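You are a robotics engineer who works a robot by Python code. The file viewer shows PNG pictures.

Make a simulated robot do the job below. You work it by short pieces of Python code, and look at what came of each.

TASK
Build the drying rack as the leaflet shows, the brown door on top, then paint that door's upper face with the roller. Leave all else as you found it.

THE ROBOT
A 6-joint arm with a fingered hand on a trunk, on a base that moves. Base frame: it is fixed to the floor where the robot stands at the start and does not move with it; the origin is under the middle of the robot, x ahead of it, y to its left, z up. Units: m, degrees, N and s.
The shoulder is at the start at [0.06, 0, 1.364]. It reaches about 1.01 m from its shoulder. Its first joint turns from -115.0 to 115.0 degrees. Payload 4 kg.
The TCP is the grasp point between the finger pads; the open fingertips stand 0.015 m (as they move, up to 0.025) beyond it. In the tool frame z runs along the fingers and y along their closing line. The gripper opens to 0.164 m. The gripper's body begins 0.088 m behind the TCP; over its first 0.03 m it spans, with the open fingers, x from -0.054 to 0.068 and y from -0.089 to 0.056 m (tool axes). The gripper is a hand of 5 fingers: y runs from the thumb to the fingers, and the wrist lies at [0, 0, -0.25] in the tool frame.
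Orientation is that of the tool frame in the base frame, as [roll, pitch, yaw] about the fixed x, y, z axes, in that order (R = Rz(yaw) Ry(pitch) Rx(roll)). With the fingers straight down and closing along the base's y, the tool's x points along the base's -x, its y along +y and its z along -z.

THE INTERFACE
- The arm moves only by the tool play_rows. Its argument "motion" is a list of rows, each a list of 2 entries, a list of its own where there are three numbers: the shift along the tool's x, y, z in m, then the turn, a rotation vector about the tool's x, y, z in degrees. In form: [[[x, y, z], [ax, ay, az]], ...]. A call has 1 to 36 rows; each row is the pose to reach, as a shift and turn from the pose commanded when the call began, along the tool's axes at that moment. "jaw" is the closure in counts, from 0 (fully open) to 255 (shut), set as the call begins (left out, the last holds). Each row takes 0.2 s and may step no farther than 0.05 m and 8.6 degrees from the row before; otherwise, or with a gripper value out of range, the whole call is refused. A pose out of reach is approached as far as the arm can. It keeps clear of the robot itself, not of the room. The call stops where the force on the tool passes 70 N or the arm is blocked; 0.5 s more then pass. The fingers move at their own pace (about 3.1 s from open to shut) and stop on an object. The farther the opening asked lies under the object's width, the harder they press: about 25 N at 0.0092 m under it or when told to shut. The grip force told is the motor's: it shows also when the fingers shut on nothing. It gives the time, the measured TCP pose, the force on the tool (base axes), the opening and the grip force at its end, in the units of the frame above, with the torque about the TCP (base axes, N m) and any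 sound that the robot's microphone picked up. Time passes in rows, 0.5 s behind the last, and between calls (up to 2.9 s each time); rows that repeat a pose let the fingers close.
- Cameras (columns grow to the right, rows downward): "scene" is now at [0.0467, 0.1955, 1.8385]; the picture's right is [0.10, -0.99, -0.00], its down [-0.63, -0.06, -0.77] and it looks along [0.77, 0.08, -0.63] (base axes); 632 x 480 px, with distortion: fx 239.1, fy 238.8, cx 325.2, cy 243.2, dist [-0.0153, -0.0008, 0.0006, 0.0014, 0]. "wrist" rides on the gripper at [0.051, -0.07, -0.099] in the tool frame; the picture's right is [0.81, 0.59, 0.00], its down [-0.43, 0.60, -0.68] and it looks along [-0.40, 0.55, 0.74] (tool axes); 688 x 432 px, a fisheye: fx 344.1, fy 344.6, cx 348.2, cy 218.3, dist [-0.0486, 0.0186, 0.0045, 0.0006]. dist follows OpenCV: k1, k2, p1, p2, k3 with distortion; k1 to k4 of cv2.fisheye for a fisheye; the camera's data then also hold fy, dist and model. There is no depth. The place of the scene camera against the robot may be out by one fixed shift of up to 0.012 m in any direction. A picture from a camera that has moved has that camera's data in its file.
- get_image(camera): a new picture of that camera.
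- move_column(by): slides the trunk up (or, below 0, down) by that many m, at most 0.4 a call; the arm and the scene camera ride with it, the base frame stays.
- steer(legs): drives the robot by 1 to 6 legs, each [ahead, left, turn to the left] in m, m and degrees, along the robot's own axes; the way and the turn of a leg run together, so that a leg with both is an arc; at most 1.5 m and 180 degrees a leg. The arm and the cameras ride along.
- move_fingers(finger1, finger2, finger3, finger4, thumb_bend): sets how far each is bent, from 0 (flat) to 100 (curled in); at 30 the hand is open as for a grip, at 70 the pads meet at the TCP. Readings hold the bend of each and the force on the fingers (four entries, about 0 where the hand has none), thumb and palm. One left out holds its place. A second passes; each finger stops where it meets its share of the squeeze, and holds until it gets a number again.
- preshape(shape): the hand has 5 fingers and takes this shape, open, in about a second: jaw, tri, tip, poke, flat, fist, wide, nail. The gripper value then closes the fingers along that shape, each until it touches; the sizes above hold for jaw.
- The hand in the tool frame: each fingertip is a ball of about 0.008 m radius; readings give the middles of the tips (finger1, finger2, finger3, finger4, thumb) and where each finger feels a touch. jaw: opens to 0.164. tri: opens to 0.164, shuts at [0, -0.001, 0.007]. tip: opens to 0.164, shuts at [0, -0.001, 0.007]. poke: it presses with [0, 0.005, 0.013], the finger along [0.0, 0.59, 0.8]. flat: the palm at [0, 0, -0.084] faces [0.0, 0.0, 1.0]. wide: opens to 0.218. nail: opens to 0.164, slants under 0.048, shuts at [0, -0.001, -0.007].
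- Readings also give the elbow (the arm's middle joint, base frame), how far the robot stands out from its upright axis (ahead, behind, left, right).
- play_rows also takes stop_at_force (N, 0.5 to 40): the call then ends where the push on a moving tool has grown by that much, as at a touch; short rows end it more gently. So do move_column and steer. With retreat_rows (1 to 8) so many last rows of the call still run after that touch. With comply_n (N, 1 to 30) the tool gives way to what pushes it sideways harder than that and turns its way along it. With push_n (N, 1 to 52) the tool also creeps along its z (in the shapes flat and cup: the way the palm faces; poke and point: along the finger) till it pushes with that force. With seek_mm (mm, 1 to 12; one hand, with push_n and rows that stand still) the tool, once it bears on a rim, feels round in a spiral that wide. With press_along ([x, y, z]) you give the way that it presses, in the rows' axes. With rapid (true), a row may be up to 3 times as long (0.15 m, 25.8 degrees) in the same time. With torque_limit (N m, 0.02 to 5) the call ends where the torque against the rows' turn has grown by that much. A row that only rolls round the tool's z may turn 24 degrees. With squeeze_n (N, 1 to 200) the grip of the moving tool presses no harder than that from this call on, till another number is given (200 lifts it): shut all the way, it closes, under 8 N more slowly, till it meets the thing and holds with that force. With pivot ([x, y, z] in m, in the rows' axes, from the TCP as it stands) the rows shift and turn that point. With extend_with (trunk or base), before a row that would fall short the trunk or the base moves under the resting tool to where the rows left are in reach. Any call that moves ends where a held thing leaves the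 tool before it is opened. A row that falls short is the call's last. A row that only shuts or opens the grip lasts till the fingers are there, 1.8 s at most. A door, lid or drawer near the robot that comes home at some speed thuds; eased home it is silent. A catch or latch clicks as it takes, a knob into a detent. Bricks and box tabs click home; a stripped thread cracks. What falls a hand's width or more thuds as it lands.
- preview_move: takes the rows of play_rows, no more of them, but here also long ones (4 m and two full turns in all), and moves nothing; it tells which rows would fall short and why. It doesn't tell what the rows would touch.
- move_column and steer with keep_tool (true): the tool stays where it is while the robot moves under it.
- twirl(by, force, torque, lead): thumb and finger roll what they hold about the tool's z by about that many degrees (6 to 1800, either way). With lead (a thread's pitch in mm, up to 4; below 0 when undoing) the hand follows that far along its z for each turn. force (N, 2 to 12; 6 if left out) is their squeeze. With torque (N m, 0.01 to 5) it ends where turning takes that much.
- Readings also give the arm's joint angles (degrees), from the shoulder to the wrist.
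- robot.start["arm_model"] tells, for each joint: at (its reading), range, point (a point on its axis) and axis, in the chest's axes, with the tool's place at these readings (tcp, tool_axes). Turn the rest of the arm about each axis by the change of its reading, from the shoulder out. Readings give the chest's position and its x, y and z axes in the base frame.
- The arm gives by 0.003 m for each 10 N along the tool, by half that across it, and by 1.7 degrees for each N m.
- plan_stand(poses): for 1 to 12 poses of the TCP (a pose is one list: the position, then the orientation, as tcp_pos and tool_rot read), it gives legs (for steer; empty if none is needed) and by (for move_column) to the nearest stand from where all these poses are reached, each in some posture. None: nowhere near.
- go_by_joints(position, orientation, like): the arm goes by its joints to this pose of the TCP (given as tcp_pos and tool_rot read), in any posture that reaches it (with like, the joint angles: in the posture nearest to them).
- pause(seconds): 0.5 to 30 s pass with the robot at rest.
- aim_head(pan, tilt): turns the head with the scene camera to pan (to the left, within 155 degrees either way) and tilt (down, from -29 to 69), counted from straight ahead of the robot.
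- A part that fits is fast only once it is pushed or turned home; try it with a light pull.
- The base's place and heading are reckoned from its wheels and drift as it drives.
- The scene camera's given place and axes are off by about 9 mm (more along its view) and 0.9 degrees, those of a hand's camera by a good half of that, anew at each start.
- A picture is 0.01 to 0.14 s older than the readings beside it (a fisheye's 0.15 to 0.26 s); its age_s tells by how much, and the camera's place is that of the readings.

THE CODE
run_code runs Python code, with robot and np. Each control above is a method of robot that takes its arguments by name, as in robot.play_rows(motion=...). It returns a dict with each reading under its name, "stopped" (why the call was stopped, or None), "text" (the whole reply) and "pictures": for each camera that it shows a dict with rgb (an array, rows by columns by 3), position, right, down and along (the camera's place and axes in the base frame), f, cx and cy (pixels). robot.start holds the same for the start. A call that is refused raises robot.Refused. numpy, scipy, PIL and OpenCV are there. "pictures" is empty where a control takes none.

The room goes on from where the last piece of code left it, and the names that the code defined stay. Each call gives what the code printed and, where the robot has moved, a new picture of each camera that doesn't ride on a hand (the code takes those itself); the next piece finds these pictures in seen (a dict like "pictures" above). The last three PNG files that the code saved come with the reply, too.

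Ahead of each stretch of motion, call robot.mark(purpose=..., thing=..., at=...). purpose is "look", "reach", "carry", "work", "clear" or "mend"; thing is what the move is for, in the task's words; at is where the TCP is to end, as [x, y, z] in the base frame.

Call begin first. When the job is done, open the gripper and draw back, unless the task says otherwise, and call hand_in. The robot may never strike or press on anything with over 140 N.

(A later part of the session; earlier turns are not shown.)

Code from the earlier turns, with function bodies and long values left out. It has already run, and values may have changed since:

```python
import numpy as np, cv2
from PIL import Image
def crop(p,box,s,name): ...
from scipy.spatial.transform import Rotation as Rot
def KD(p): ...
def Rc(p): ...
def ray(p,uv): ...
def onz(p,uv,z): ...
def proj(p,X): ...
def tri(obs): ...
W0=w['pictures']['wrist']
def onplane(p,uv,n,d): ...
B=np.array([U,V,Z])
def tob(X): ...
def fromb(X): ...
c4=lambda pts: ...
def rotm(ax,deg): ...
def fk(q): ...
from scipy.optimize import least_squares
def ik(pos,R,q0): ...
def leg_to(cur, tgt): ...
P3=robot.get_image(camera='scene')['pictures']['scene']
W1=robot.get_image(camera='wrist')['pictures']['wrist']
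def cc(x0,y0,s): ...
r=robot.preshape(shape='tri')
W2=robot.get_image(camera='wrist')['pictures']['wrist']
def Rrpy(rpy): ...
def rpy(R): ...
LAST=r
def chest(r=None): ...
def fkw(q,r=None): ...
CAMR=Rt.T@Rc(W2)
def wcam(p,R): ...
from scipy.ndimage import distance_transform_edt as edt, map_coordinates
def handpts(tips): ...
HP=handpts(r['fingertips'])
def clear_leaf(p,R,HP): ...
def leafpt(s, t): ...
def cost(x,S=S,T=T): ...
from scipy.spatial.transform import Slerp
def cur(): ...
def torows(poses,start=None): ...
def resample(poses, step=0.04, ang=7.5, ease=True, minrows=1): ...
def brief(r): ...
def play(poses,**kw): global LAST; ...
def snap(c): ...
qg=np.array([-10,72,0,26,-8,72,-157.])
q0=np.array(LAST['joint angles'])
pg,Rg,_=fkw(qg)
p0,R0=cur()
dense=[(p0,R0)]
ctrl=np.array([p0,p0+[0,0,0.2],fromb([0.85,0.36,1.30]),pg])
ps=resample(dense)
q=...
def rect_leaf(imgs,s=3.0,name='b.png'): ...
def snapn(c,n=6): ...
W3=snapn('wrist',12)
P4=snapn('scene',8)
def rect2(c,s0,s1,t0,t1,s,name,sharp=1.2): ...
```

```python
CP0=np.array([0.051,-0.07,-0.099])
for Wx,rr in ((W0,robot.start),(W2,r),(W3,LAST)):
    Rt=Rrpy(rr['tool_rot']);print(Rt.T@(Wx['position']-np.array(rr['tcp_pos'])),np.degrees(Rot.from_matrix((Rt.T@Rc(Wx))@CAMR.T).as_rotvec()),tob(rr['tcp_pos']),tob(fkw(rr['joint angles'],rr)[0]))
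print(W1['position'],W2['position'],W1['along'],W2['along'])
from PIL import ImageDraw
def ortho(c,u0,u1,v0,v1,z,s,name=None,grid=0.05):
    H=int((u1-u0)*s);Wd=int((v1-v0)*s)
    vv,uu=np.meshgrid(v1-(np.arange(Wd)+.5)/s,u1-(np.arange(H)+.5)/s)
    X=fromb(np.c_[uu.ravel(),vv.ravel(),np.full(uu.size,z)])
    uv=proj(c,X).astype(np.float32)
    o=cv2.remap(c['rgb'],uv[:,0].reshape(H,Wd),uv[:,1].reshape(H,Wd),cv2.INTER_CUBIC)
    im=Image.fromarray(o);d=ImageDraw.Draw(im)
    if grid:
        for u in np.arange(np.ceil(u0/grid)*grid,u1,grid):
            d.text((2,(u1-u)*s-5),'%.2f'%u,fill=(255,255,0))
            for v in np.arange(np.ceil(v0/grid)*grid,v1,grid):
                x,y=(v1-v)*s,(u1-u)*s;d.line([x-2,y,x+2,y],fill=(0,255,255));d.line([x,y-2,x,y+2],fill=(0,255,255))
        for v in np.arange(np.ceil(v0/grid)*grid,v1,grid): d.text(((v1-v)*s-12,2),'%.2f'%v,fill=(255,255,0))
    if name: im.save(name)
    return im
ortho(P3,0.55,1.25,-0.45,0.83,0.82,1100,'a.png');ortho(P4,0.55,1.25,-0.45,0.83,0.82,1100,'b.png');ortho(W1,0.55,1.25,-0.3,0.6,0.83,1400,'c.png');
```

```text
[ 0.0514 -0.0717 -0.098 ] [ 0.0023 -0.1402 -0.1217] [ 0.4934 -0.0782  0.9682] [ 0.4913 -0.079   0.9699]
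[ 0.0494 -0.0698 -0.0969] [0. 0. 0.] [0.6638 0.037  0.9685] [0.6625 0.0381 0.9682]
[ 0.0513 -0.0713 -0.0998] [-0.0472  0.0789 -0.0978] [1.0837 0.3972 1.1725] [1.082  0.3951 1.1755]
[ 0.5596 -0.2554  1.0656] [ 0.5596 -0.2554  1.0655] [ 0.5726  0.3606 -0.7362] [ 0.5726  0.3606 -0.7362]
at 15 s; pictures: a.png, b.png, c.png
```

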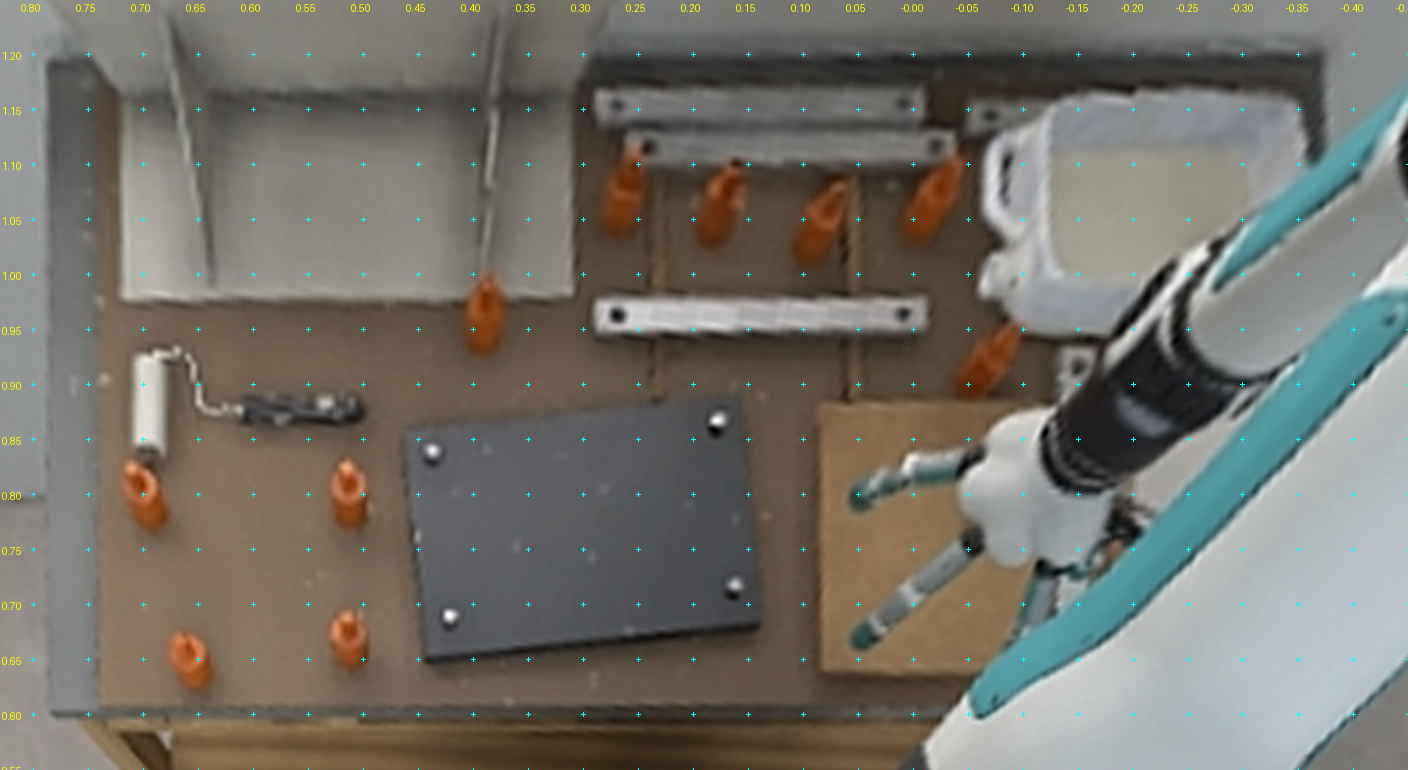

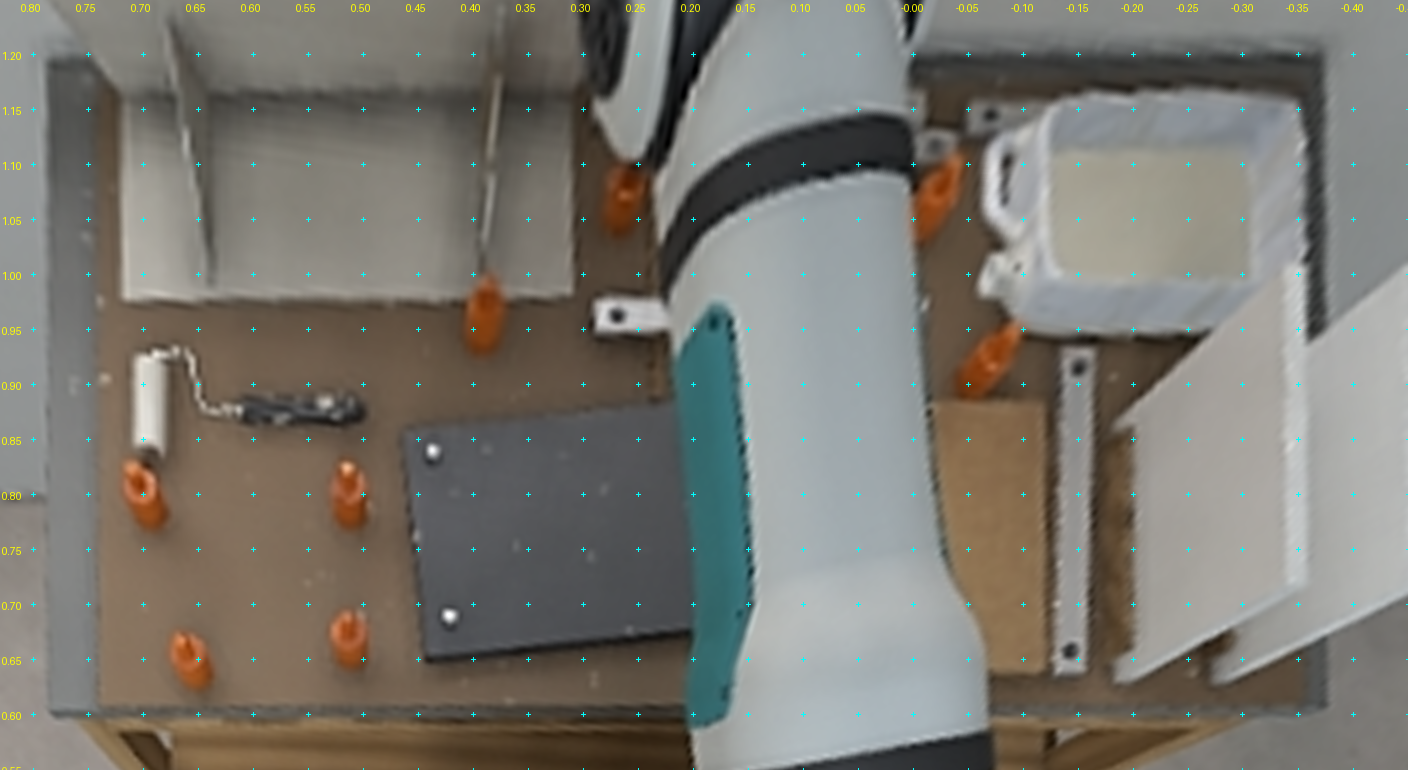

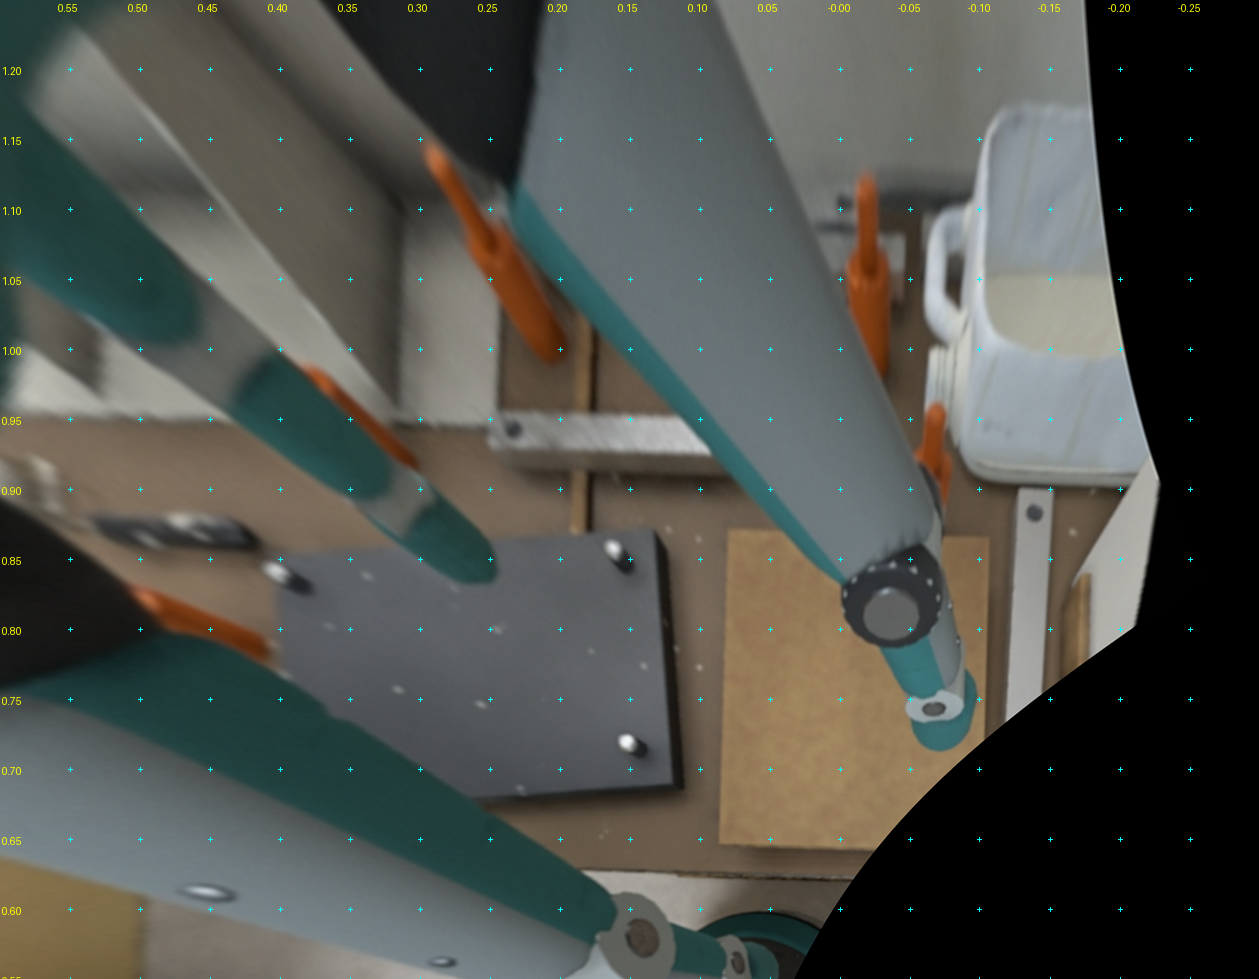

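```python
def zoom(p,box,s,name=None,pts=None,step=10):
    im=Image.fromarray(p['rgb']).crop(box);im=im.resize((int(im.width*s),int(im.height*s)),Image.BICUBIC);d=ImageDraw.Draw(im)
    for x in range(-(-box[0]//step)*step,box[2],step):
        X=(x-box[0]+.5)*s;d.line([X,0,X,5],fill=(255,255,0));d.text((X-8,6),str(x),fill=(255,255,0))
    for y in range(-(-box[1]//step)*step,box[3],step):
        Y=(y-box[1]+.5)*s;d.line([0,Y,5,Y],fill=(255,255,0));d.text((7,Y-5),str(y),fill=(255,255,0))
    if pts is not None:
        for x,y in np.array(pts).reshape(-1,2):
            X=(x-box[0]+.5)*s;Y=(y-box[1]+.5)*s;d.ellipse([X-1.5,Y-1.5,X+1.5,Y+1.5],fill=(0,255,0))
    if name: im.save(name)
    return im
W1=dict(W2);W1['rgb']=W2['rgb']
zoom(W3,(280,170,540,370),5,'a.png');zoom(W2,(200,100,490,400),4,'b.png');zoom(P3,(245,205,425,340),7,'c.png');
```

```text
at 15 s; pictures: a.png, b.png, c.png
```

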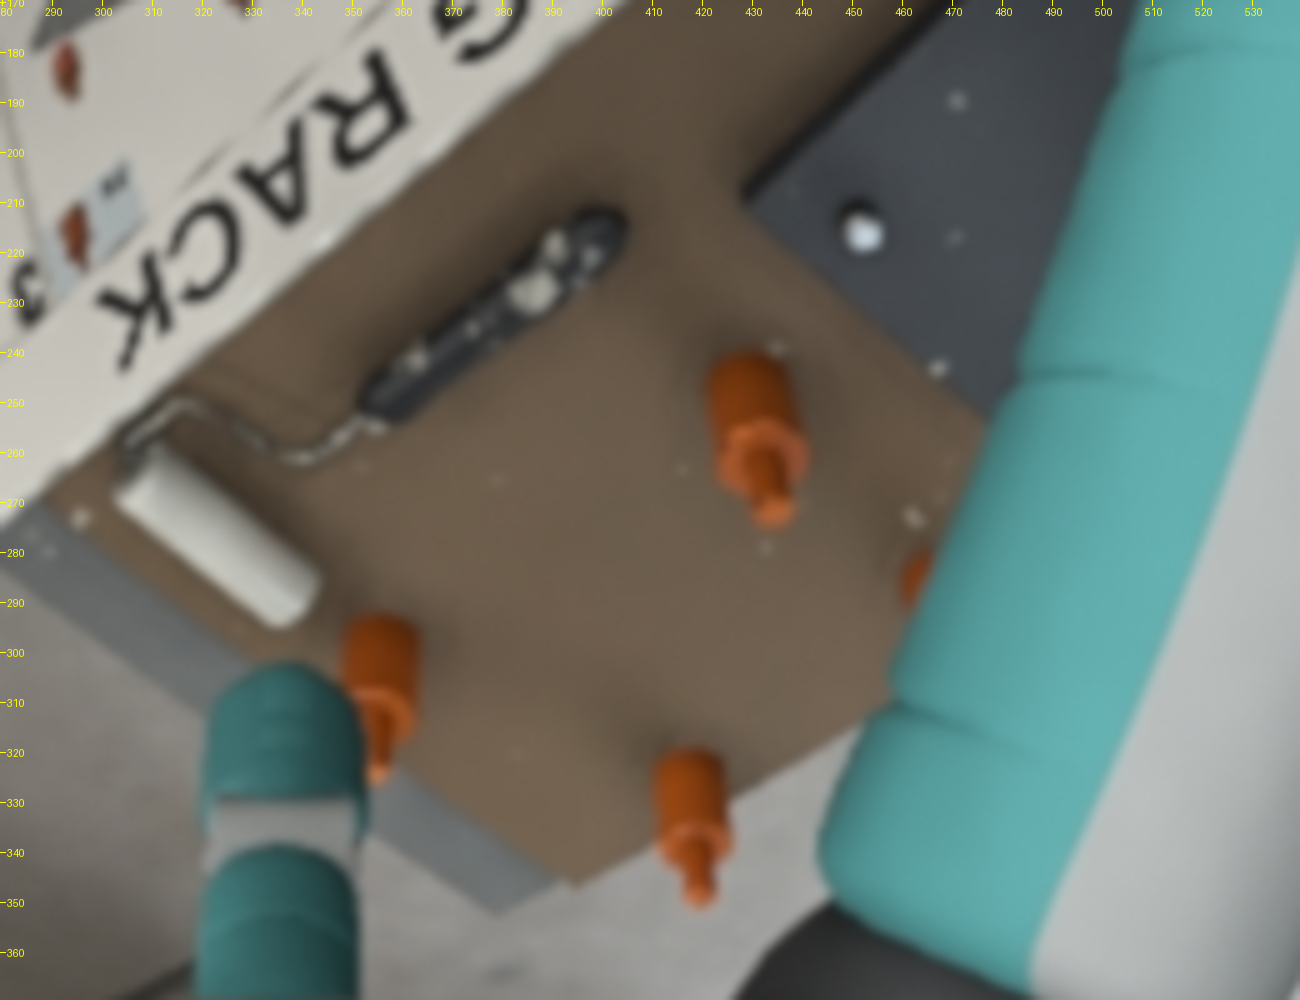

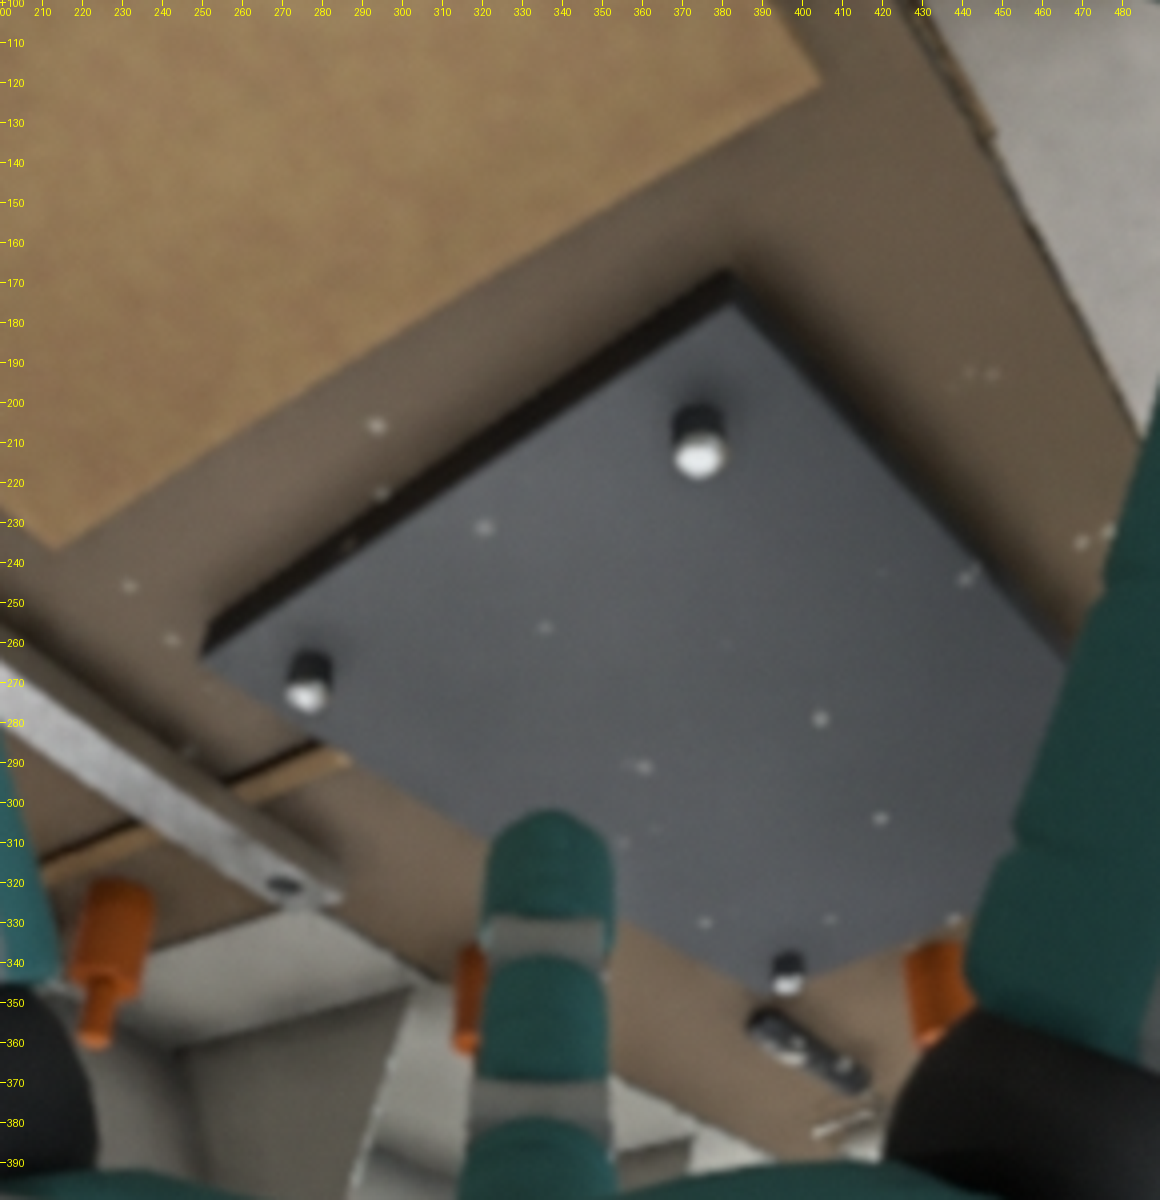

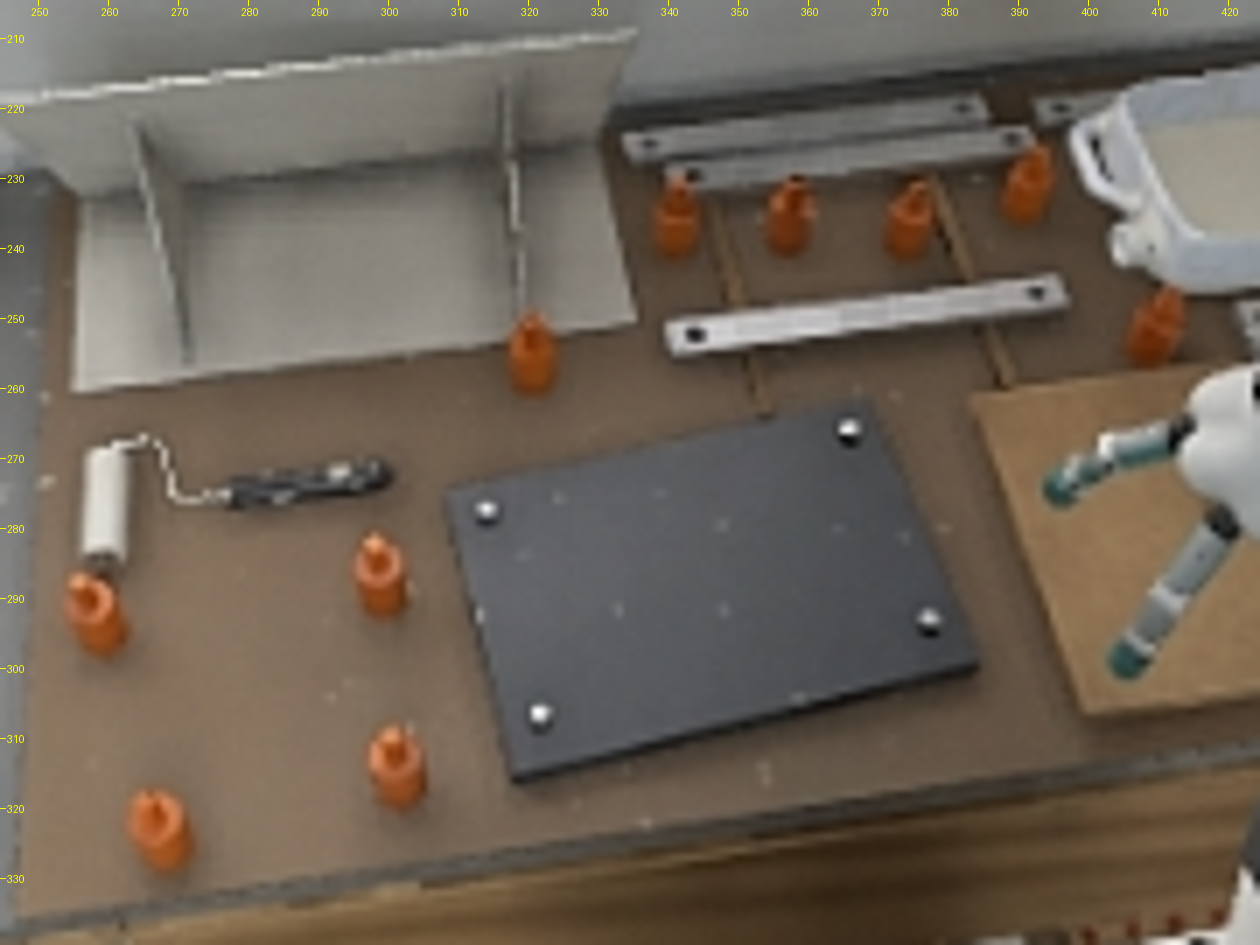

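```python
def blob(p,uv,r=3,sign=1):
    g=(p['f32'] if 'f32' in p else p['rgb'].astype(np.float32)).mean(2)*sign
    x,y=uv
    for it in range(4):
        xi,yi=int(round(x)),int(round(y));R=r+2
        sub=g[yi-R:yi+R+1,xi-R:xi+R+1];yy,xx=np.mgrid[yi-R:yi+R+1,xi-R:xi+R+1];d=np.hypot(xx-x,yy-y)
        bg=np.median(sub[(d>r)&(d<=R)]);wgt=np.maximum(0,sub-bg-0.3*(sub[d<=r].max()-bg))*(d<=r)
        if wgt.sum()==0: break
        x,y=(wgt*xx).sum()/wgt.sum(),(wgt*yy).sum()/wgt.sum()
    return (x,y)
VIEWS={'W2':W2,'W3':W3,'P3':P3,'P4':P4}
OBS=[]
def ob(v,name,uv,sig=0.4,b=0,sign=1):
    if b: uv=blob(VIEWS[v],uv,b,sign)
    OBS.append((v,name,np.array(uv,float),sig))
for n,uv in dict(s1=(320.5,231),s2=(335.7,256),s3=(404.5,279),s4=(360.5,291),s5=(419.5,304),s6=(375.6,330),s7=(407,329),s8=(437.7,329),s9=(440.6,244),t1=(293.7,205.7),t2=(469.7,235)).items(): ob('W2',n,uv,0.3,3)
for n,uv in dict(s1=(373.7,281.2),s2=(364,280),s3=(347.8,291.5),s4=(347.7,279.4),s5=(332.7,291.4),s6=(324.2,275.6),s7=(319.3,283.7),s9=(358.6,304.3),t1=(379.2,280),t3=(291.7,304),t4=(294.4,302.2),t5=(251,273.3)).items(): ob('P3',n,uv,0.3,2)
for n,uv in dict(s6=(471,189.5),s7=(470.4,217),s8=(467,243),t5=(295.5,273),t3=(433,279)).items():
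    if n!='t3': ob('W3',n,uv,0.3,3)
ob('W2','pNR',(374.3,212.7),0.7);ob('W2','pFR',(276.3,272.7),0.7);ob('W2','pFL',(396.3,345.2),0.7);ob('W3','pFL',(452.2,216.2),0.7)
for n,uv in dict(pNR=(377.2,292.9),pFR=(365.8,265.8),pFL=(314,277.3),pNL=(321.5,306.4)).items(): ob('P3',n,uv,0.3,2)
ob('W2','h1L',(270.6,320.7),0.5);ob('P3','h1L',(343.7,252.2),0.3);ob('W3','h1L',(484,87),0.7)
ob('W2','dFL',(213.5,237),0.7);ob('W2','dNL',(405.3,120),0.7);ob('P3','dFL',(383,261.2),0.5);ob('P3','dNL',(399.3,306.7),0.5)
ob('W3','gB',(434.3,271.3),0.6);ob('P3','gB',(297.9,281.9),0.5)
ob('W3','gC',(419.4,348.2),0.6);ob('P3','gC',(266.3,318.8),0.5)
ob('W3','gD',(354.7,323.6),0.8);ob('P3','gD',(255.7,287.6),0.5)
ob('W2','gE',(223.4,359),0.7);ob('P3','gE',(341.7,230.6),0.6)
ob('W3','rh',(386.5,227.6),0.6);ob('P3','rh',(293,272),0.5)
def adj(p,d,e=np.zeros(6)):
    q=dict(p);M=Rc(p)
    q['position']=np.array(p['position'])+M@d[:3]+e[:3]
    M=Rot.from_rotvec(e[3:]).as_matrix()@M@Rot.from_rotvec(d[3:]).as_matrix();q['right'],q['down'],q['along']=M.T;return q
DW=np.zeros(6);DS=np.zeros(6);PT={};EV={}
EXTRA=[]
def BA(verbose=True):
    global DW,DS,PT,EV
    cnt={}
    for v,n,uv,s in OBS: cnt.setdefault(n,set()).add(v)
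    names=[n for n in cnt if len(cnt[n])>1 or n[0] in 'st'];vs=list(VIEWS)
    for n in names:
        if n not in PT:
            o=[(VIEWS[v],uv) for v,m,uv,s in OBS if m==n];PT[n]=tri(o)[0] if len(cnt[n])>1 else onz(o[0][0],[o[0][1]],0.8)[0]
    x0=np.r_[DW,DS,np.concatenate([EV.get(v,np.zeros(6)) for v in vs]),np.concatenate([PT[n] for n in names])]
    byv={v:[(names.index(n),uv,s) for w_,n,uv,s in OBS if w_==v and n in names] for v in vs}
    si=[i for i,n in enumerate(names) if n[0]=='s'];ti=[i for i,n in enumerate(names) if n[0]=='t']
    def f(x):
        dw,ds=x[:6],x[6:12];E=x[12:12+6*len(vs)].reshape(-1,6);X=x[12+6*len(vs):].reshape(-1,3)
        res=[dw[:3]/0.004,dw[3:]/0.007,ds[:3]/0.008,ds[3:]/0.012,(E[:,:3]/0.0008).ravel(),(E[:,3:]/0.002).ravel()]
        for i,v in enumerate(vs):
            if not byv[v]: continue
            c=adj(VIEWS[v],dw if v[0]=='W' else ds,E[i]);idx=[a[0] for a in byv[v]]
            res.append(((proj(c,X[idx])-np.array([a[1] for a in byv[v]]))/np.array([a[2] for a in byv[v]])[:,None]).ravel())
        res.append((X[si,2]-X[si,2].mean())/0.0005);res.append((X[ti,2]-X[ti,2].mean())/0.0005)
        for fn in EXTRA: res.append(fn(dw,dict(zip(names,X))))
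        return np.concatenate(res)
    s=least_squares(f,x0,loss='soft_l1',x_scale=0.001,max_nfev=60);x=s.x
    DW,DS=x[:6],x[6:12];E=x[12:12+6*len(vs)].reshape(-1,6);X=x[12+6*len(vs):].reshape(-1,3)
    EV=dict(zip(vs,E));PT.update(dict(zip(names,X)))
    cov=np.sqrt(np.diag(np.linalg.pinv(s.jac.T@s.jac)))
    print('cost',s.cost,'DW',DW[:3]*1000,np.degrees(DW[3:]),'+-',cov[:3]*1000,np.degrees(cov[3:6]));print('DS',DS[:3]*1000,np.degrees(DS[3:]))
    if verbose:
        for n in names: print(n,tob(PT[n]),[(v,tuple(float(a) for a in np.round(proj(cam(v),PT[n])[0]-uv,1))) for v,m,uv,s_ in OBS if m==n and np.abs(proj(cam(v),PT[n])[0]-uv).max()>2*s_])
def cam(v):
    if isinstance(v,str): return adj(VIEWS[v],DW if v[0]=='W' else DS,EV.get(v,np.zeros(6)))
    return adj(v,DW if v['model']=='fisheye' else DS)
BA()
nom=wcam(np.zeros(3),np.eye(3));nom['position']=CP0
M=np.array([[0.81,0.59,0],[-0.43,0.6,-0.68],[-0.4,0.55,0.74]]).T;print(CAMR)
tips=np.array(LAST['fingertips']);print(tips,proj(nom,tips),proj(adj(nom,DW),tips))
zoom(W3,(120,0,640,360),2.6,'a.png',proj(adj(nom,DW),tips),20);
```

```text
cost 11.978641722597667 DW [  1.8121  -6.4486 -10.2441] [-0.0224  0.6633 -0.839 ] +- [4.1682 8.2871 8.7035] [0.2596 0.3976 0.506 ]
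DS [-0.1511  0.443   8.7706] [-0.113   0.1442  0.6815]
s1 [0.7836 0.1586 0.8018] []
s2 [0.795  0.2015 0.8018] []
s3 [0.7501 0.2903 0.8017] []
s4 [0.8112 0.2783 0.8017] []
s5 [0.761  0.358  0.8016] []
s6 [0.8522 0.3845 0.8018] []
s7 [0.811  0.4149 0.8017] []
s8 [0.771  0.4508 0.8017] []
s9 [0.683  0.2569 0.8018] []
t1 [0.795  0.1234 0.7845] []
t2 [0.6499 0.2838 0.7845] []
t3 [0.7373 0.5518 0.7845] []
t4 [0.7448 0.5403 0.7845] []
t5 [0.9304 0.7406 0.7845] []
pNR [0.7171 0.162  0.8113] []
pFR [0.8679 0.1764 0.8107] []
pFL [0.8428 0.4352 0.8138] []
h1L [0.9701 0.2649 0.804 ] []
dFL [0.8794 0.0851 0.8162] []
dNL [0.6388 0.0874 0.8158] []
gB [0.8047 0.5106 0.8579] []
gC [0.6581 0.6555 0.8563] []
gD [0.805  0.6969 0.8578] []
gE [1.0716 0.2586 0.8554] []
rh [0.895  0.5336 0.8016] []
[[ 0.8078 -0.434  -0.399 ]
 [ 0.5895  0.594   0.5475]
 [-0.0005 -0.6775  0.7355]]
[[ 0.1129 -0.0367 -0.0111]
 [ 0.0524  0.0727  0.0075]
 [-0.0531  0.073   0.0069]
 [-0.1128 -0.0359 -0.011 ]
 [-0.0004 -0.0906  0.0072]] [[597.3115 -20.5728]
 [518.1281 242.2755]
 [348.4574 316.8405]
 [131.8256 279.5288]
 [181.7524  26.2835]] [[579.7374  15.9448]
 [501.7433 255.4126]
 [340.1899 321.7675]
 [135.6374 284.8771]
 [185.0741  53.6357]]
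at 15 s; pictures: a.png
```

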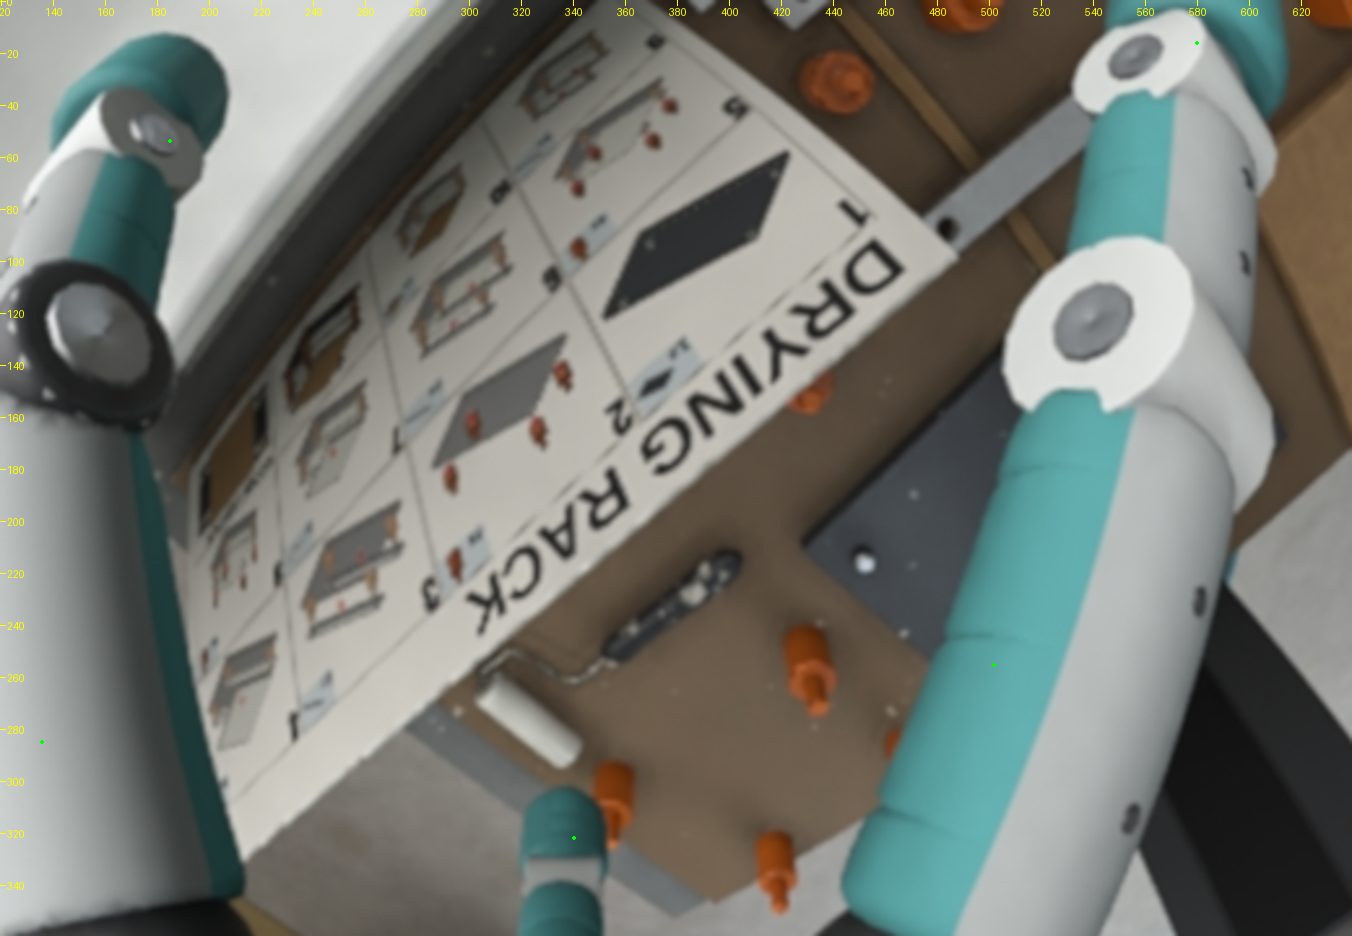

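```python
def edgepts(p,c,r,a0,a1,chan,n=15,dr=7):
    im=p['f32'] if 'f32' in p else p['rgb'].astype(np.float32);g=chan(im);out=[]
    for a_ in np.radians(np.linspace(a0,a1,n)):
        t=np.arange(r-dr,r+dr,0.1);x=c[0]+t*np.cos(a_);y=c[1]+t*np.sin(a_)
        v=map_coordinates(g,[y,x],order=3);i0,i1=v[:15].mean(),v[-15:].mean()
        gr=np.abs(np.gradient(v));k=gr.argmax();sl=slice(max(0,k-15),k+16);tt=(t[sl]*gr[sl]).sum()/gr[sl].sum()
        out.append((c[0]+tt*np.cos(a_),c[1]+tt*np.sin(a_)))
    return np.array(out)
red=lambda im:im[...,0]
Et=edgepts(W0,(183.5,37),24,-140,10,red);E1=edgepts(W0,(492.5,37),24,170,310,red);E3=edgepts(W0,(336.5,318),16,-170,-10,red,dr=5)
unit=dict(nom);
for E in (Et,E1,E3):
    d=ray(nom,E);s=least_squares(lambda x:np.arccos(d@(x[:3]/np.linalg.norm(x[:3])))-x[3],np.r_[d.mean(0),0.06]);c=s.x[:3]/np.linalg.norm(s.x[:3])
    print(proj(nom,CP0+c),s.x[3],np.abs(s.fun).max()*344)
TIPE=[(Et,np.array([0,-0.0903,0.007])),(E1,np.array([0.0858,-0.0279,0.007])),(E3,np.array([-0.0531,0.073,0.007]))]
TIPC=[]
for E,t in TIPE:
    d=ray(nom,E);s=least_squares(lambda x:np.arccos(d@(x[:3]/np.linalg.norm(x[:3])))-x[3],np.r_[d.mean(0),0.06]);c=s.x[:3]/np.linalg.norm(s.x[:3]);TIPC.append((proj(nom,CP0+c)[0],t));print(np.sin(s.x[3])*np.linalg.norm(t-CP0))
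EXTRA=[lambda dw,X:np.concatenate([(proj(adj(nom,dw),t)[0]-uv)/1.5 for uv,t in TIPC])]
BA();print(EXTRA[0](DW,None)*1.5)
zoom(W0,(130,0,560,350),3,'a.png',np.r_[Et,E1,E3],20);
```

```text
[[179.702   40.2197]] 0.078917113135273 0.5355918430718611
[[494.8709  40.7944]] 0.07701141022645226 1.110524926956467
[[336.389  317.5633]] 0.04421117633444833 0.4953864460635837
0.009410525371050285
0.009174176856130811
0.009113736161159878
cost 12.6335557459204 DW [ 3.7494 -2.2715 -6.8692] [ 0.0248  0.7254 -0.9062] +- [0.9375 0.6909 0.7147] [0.2204 0.2952 0.2727]
DS [-0.235   0.8406 16.9055] [-0.1555  0.0898  0.625 ]
s1 [0.7827 0.1622 0.805 ] []
s2 [0.794  0.2046 0.805 ] []
s3 [0.7494 0.2924 0.8049] []
s4 [0.8099 0.2807 0.8049] []
s5 [0.7601 0.3595 0.8048] []
s6 [0.8501 0.3858 0.805 ] []
s7 [0.8094 0.4158 0.8049] []
s8 [0.7698 0.4513 0.8049] []
s9 [0.6831 0.2593 0.805 ] []
t1 [0.794  0.1274 0.788 ] []
t2 [0.6503 0.2859 0.788 ] []
t3 [0.7363 0.5513 0.788 ] []
t4 [0.7438 0.5398 0.788 ] []
t5 [0.9273 0.7384 0.788 ] []
pNR [0.717  0.1654 0.8145] []
pFR [0.866  0.1799 0.8139] []
pFL [0.8408 0.436  0.8169] []
h1L [0.9671 0.2676 0.8072] []
dFL [0.8775 0.0896 0.8194] []
dNL [0.6396 0.0915 0.819 ] []
gB [0.8031 0.5105 0.8607] []
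gC [0.6579 0.6537 0.8591] []
gD [0.8032 0.6949 0.8606] []
gE [1.0674 0.2615 0.858 ] []
rh [0.8924 0.5335 0.8049] []
[-0.333  -0.2269  0.0835  0.6179  0.176  -0.4796]
at 15 s; pictures: a.png
```

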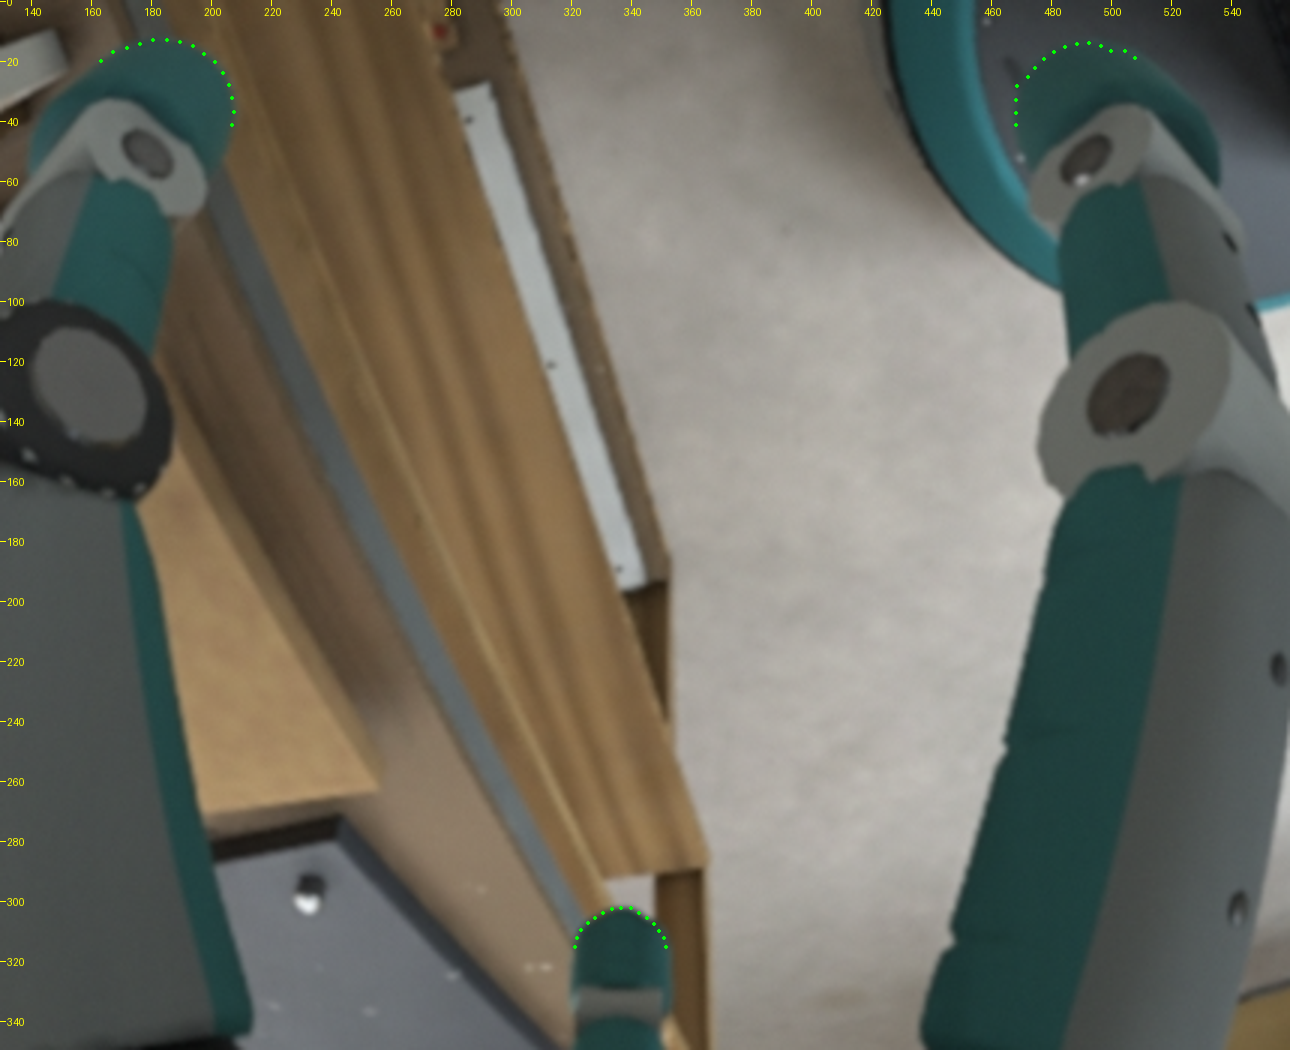

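```python
def Rtool(th,lean=(0,0)):
    # th: direction of the thumb (bench frame, deg); lean: (du,dv) deg, the way the fingers point off straight down
    t=np.radians(th);y=-np.array([np.cos(t),np.sin(t),0]);z=np.array([0,0,-1.]);R=np.array([np.cross(y,z),y,z]).T
    l=np.radians(np.array(lean,float));R=Rot.from_rotvec([l[1],-l[0],0]).as_matrix()@R
    return B.T@R
def params(R,near=-180):
    Rb=B@R;z=Rb[:,2];ang=np.arccos(-z[2]);d=z[:2]/max(1e-9,np.linalg.norm(z[:2]));lean=np.degrees(ang)*d
    l=np.radians(lean);R0=Rot.from_rotvec([l[1],-l[0],0]).as_matrix().T@Rb;th=np.degrees(np.arctan2(-R0[1,1],-R0[0,1]))
    th=th+360*np.round((near-th)/360);return th,lean
CMD=None
def cur(): return CMD if CMD is not None else meas()
def meas(): return np.array(LAST['tcp_pos']),Rrpy(LAST['tool_rot'])
def thnow():
    q=LAST['joint angles'];return params(cur()[1],near=-180-q[6]-q[0]-q[4])
def spline(way,th=None,lean=None,rs=(0,1),rad=0.05,start=None,n=120):
    # way: bench-frame waypoints; corners rounded; turn spread over the part rs of the way
    p0,R0=start or cur();th0,l0=thnow() if start is None else params(R0,th if th is not None else -180)
    th=th0 if th is None else th;lean=l0 if lean is None else np.array(lean,float)
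    Wp=[tob(p0)]+[np.array(w_,float) for w_ in way];pts=[Wp[0]]
    for i in range(1,len(Wp)-1):
        a_,b_,c_=Wp[i-1],Wp[i],Wp[i+1];la,lc=np.linalg.norm(b_-a_),np.linalg.norm(c_-b_)
        ra=min(rad,la*(0.5 if i>1 else 0.7));rc=min(rad,lc*(0.5 if i<len(Wp)-2 else 0.7))
        s0=b_+(a_-b_)*ra/la;s1=b_+(c_-b_)*rc/lc
        for t in np.linspace(0,1,9): pts.append((1-t)**2*s0+2*t*(1-t)*b_+t*t*s1)
    pts.append(Wp[-1]);pts=np.array(pts);s=np.r_[0,np.cumsum(np.linalg.norm(np.diff(pts,axis=0),axis=1)+1e-9)];s/=s[-1]
    out=[]
    for t in np.linspace(0,1,n):
        k=np.clip((t-rs[0])/(rs[1]-rs[0]),0,1);k=0.5*k+0.5*k*k*(3-2*k)
        out.append((fromb([np.interp(t,s,pts[:,i]) for i in range(3)]),Rtool(th0+(th-th0)*k,l0+(lean-l0)*k)))
    return out
def check(ps,show=False,r=None):
    q=np.array(LAST['joint angles']);c,C=chest(r);worst=0;Q=[]
    for p,R in ps:
        q,e=ik(C.T@(p-c),C.T@R,q);worst=max(worst,e);Q.append(q)
        if show: print(tob(p),q.round(0),round(e,1))
    Q=np.array(Q);print('rows',len(ps),'ik err',round(worst,1),'q min',Q.min(0).round(0),'max',Q.max(0).round(0));return worst
LOG=[]
def play(poses,**kw):
    global LAST,CMD
    LAST=robot.play_rows(motion=torows(poses),**kw);brief(LAST)
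    if LAST['stopped'] or any(k in kw for k in ('push_n','comply_n')): CMD=None
    else:
        CMD=poses[-1];d=tob(meas()[0]-CMD[0])*1000;e=tob(np.degrees(Rot.from_matrix(meas()[1]@CMD[1].T).as_rotvec()));print('  meas-cmd mm',d.round(1),'deg',e.round(2));LOG.append((tob(CMD[0]),d,e))
    return LAST
def mark(purpose,thing,at): robot.mark(purpose=purpose,thing=thing,at=[float(x) for x in fromb(at)])
CMD=(pg,Rg);print(thnow())
ps=resample(spline([(0.92,0.40,1.2),(0.76,0.40,1.0)],th=-180,lean=(0,0),rs=(0.05,1),rad=0.1),ang=8.2)
check(ps);print(min(clear_leaf(p,R,HP).min() for p,R in ps))
mark('reach','the first spacer',(0.76,0.40,1.0))
play(ps)
W4=snapn('wrist',6);P5=snapn('scene',6);crop(W4,(0,0,688,432),2,'a.png');crop(P5,(230,190,520,350),4.5,'b.png')
```

```text
(np.float64(-11.497442722023452), array([11.2442, -5.8281]))
rows 23 ik err 0.0 q min [ -13.   36.    0.   42.   -8.   26. -155.] max [-10.  63.   0. 112.   0.  65.  13.]
0.05343955240879562
t 20.4 stopped None tcp [0.7597 0.3997 1.0013] rot [179.9, 0.1, 68.5] F [-0.2  0.3  0.4] T [-0.02  0.   -0.02] w 0.1639 gf 0.0 ff [0.1, 0.1, 0.0, 0.1, 0.0, 0.1] q [-13.1, 41.9, 0.0, 112.5, -0.2, 25.5, 13.0]
  > joints allow a turn about the tool's z of: [160.0, -180.0]
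  meas-cmd mm [-0.3 -0.3  1.3] deg [-0.1 -0.1  0. ]
at 20 s; pictures: scene, a.png, b.png
```

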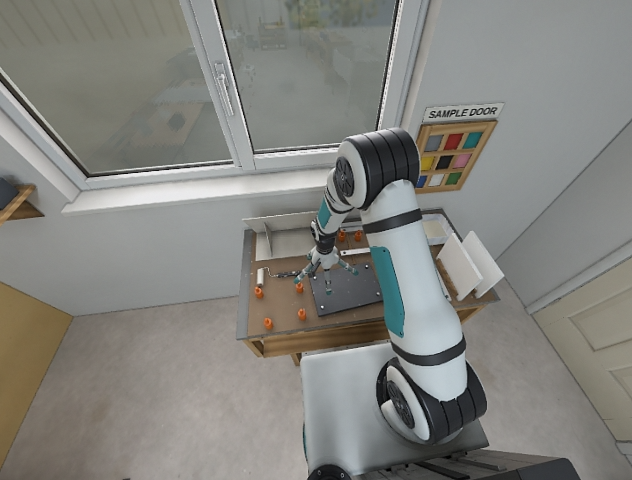

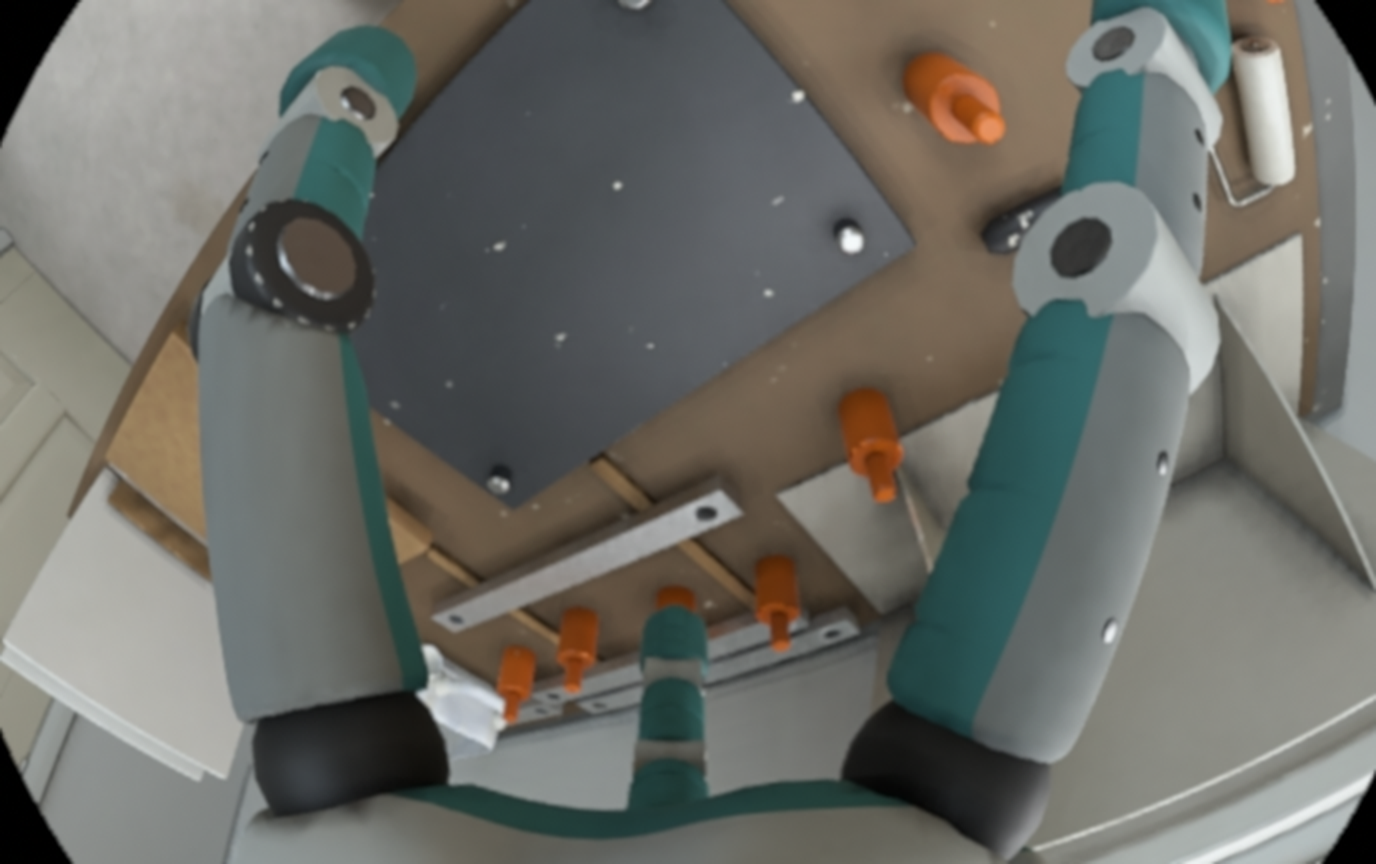

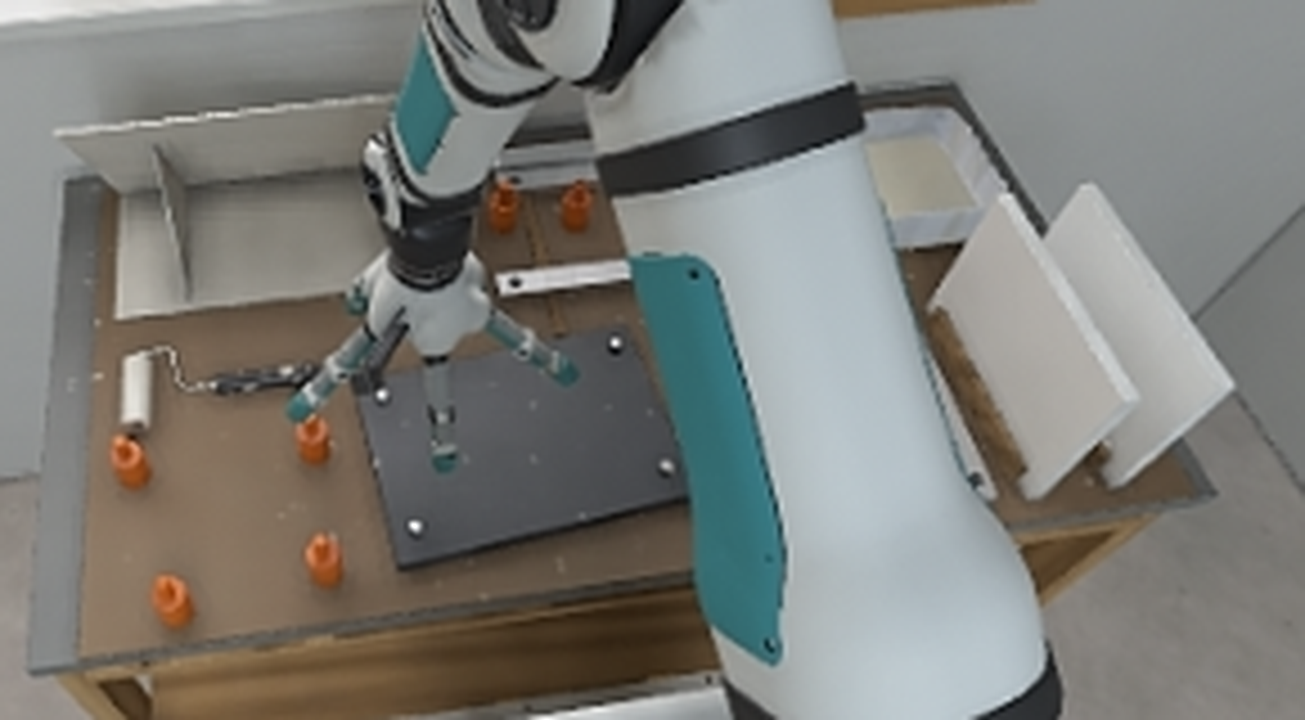

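```python
VIEWS['W4']=W4
for n,uv in dict(s1=(197,202),s2=(224.5,192),s3=(249.5,123),s4=(280,168.5),s5=(308.5,92.5),s6=(384,146.5),s7=(388.5,100),s8=(398.5,48),t5=(653,65)).items(): ob('W4',n,uv,0.3,3)
ob('W4','h1L',(352.7,256),0.4,5,-1);ob('W4','h1R',(227.5,309.5),0.4,4,-1);ob('P3','h1R',(392.6,246.3),0.3,2,-1)
BA()
zoom(W4,(400,10,530,140),8,'a.png',proj(cam('W4'),np.array(list(PT.values()))));zoom(W4,(205,185,465,375),5,'b.png',proj(cam('W4'),np.array(list(PT.values()))));
```

```text
cost 14.790952544125092 DW [ 4.2492 -2.076  -6.8628] [ 0.1283  0.5024 -0.9573] +- [0.5255 0.5565 0.6884] [0.137  0.1353 0.1386]
DS [ 0.0175  1.3586 16.5742] [-0.1145  0.0201  0.5719]
s1 [0.7846 0.1628 0.8032] []
s2 [0.7957 0.2052 0.8033] []
s3 [0.7508 0.2929 0.8033] []
s4 [0.8115 0.2814 0.8031] []
s5 [0.7616 0.3601 0.8031] []
s6 [0.8516 0.3861 0.8034] []
s7 [0.8108 0.4166 0.8031] []
s8 [0.7714 0.4519 0.8031] []
s9 [0.6841 0.2598 0.8033] []
t1 [0.7961 0.128  0.7856] []
t2 [0.6514 0.2871 0.7856] []
t3 [0.7376 0.5523 0.7856] []
t4 [0.7451 0.5409 0.7856] []
t5 [0.9284 0.7407 0.7855] []
pNR [0.7181 0.1658 0.8131] []
pFR [0.8679 0.1803 0.8124] []
pFL [0.8423 0.4367 0.8151] []
h1L [0.9688 0.2677 0.8062] []
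dFL [0.8798 0.0897 0.8179] []
dNL [0.6403 0.0917 0.8177] []
gB [0.8042 0.5113 0.859 ] []
gC [0.6588 0.6549 0.8567] []
gD [0.8042 0.6963 0.8587] []
gE [1.0701 0.2621 0.8569] []
rh [0.8938 0.5344 0.8031] []
h1R [0.966  0.0091 0.8068] []
at 20 s; pictures: a.png, b.png
```

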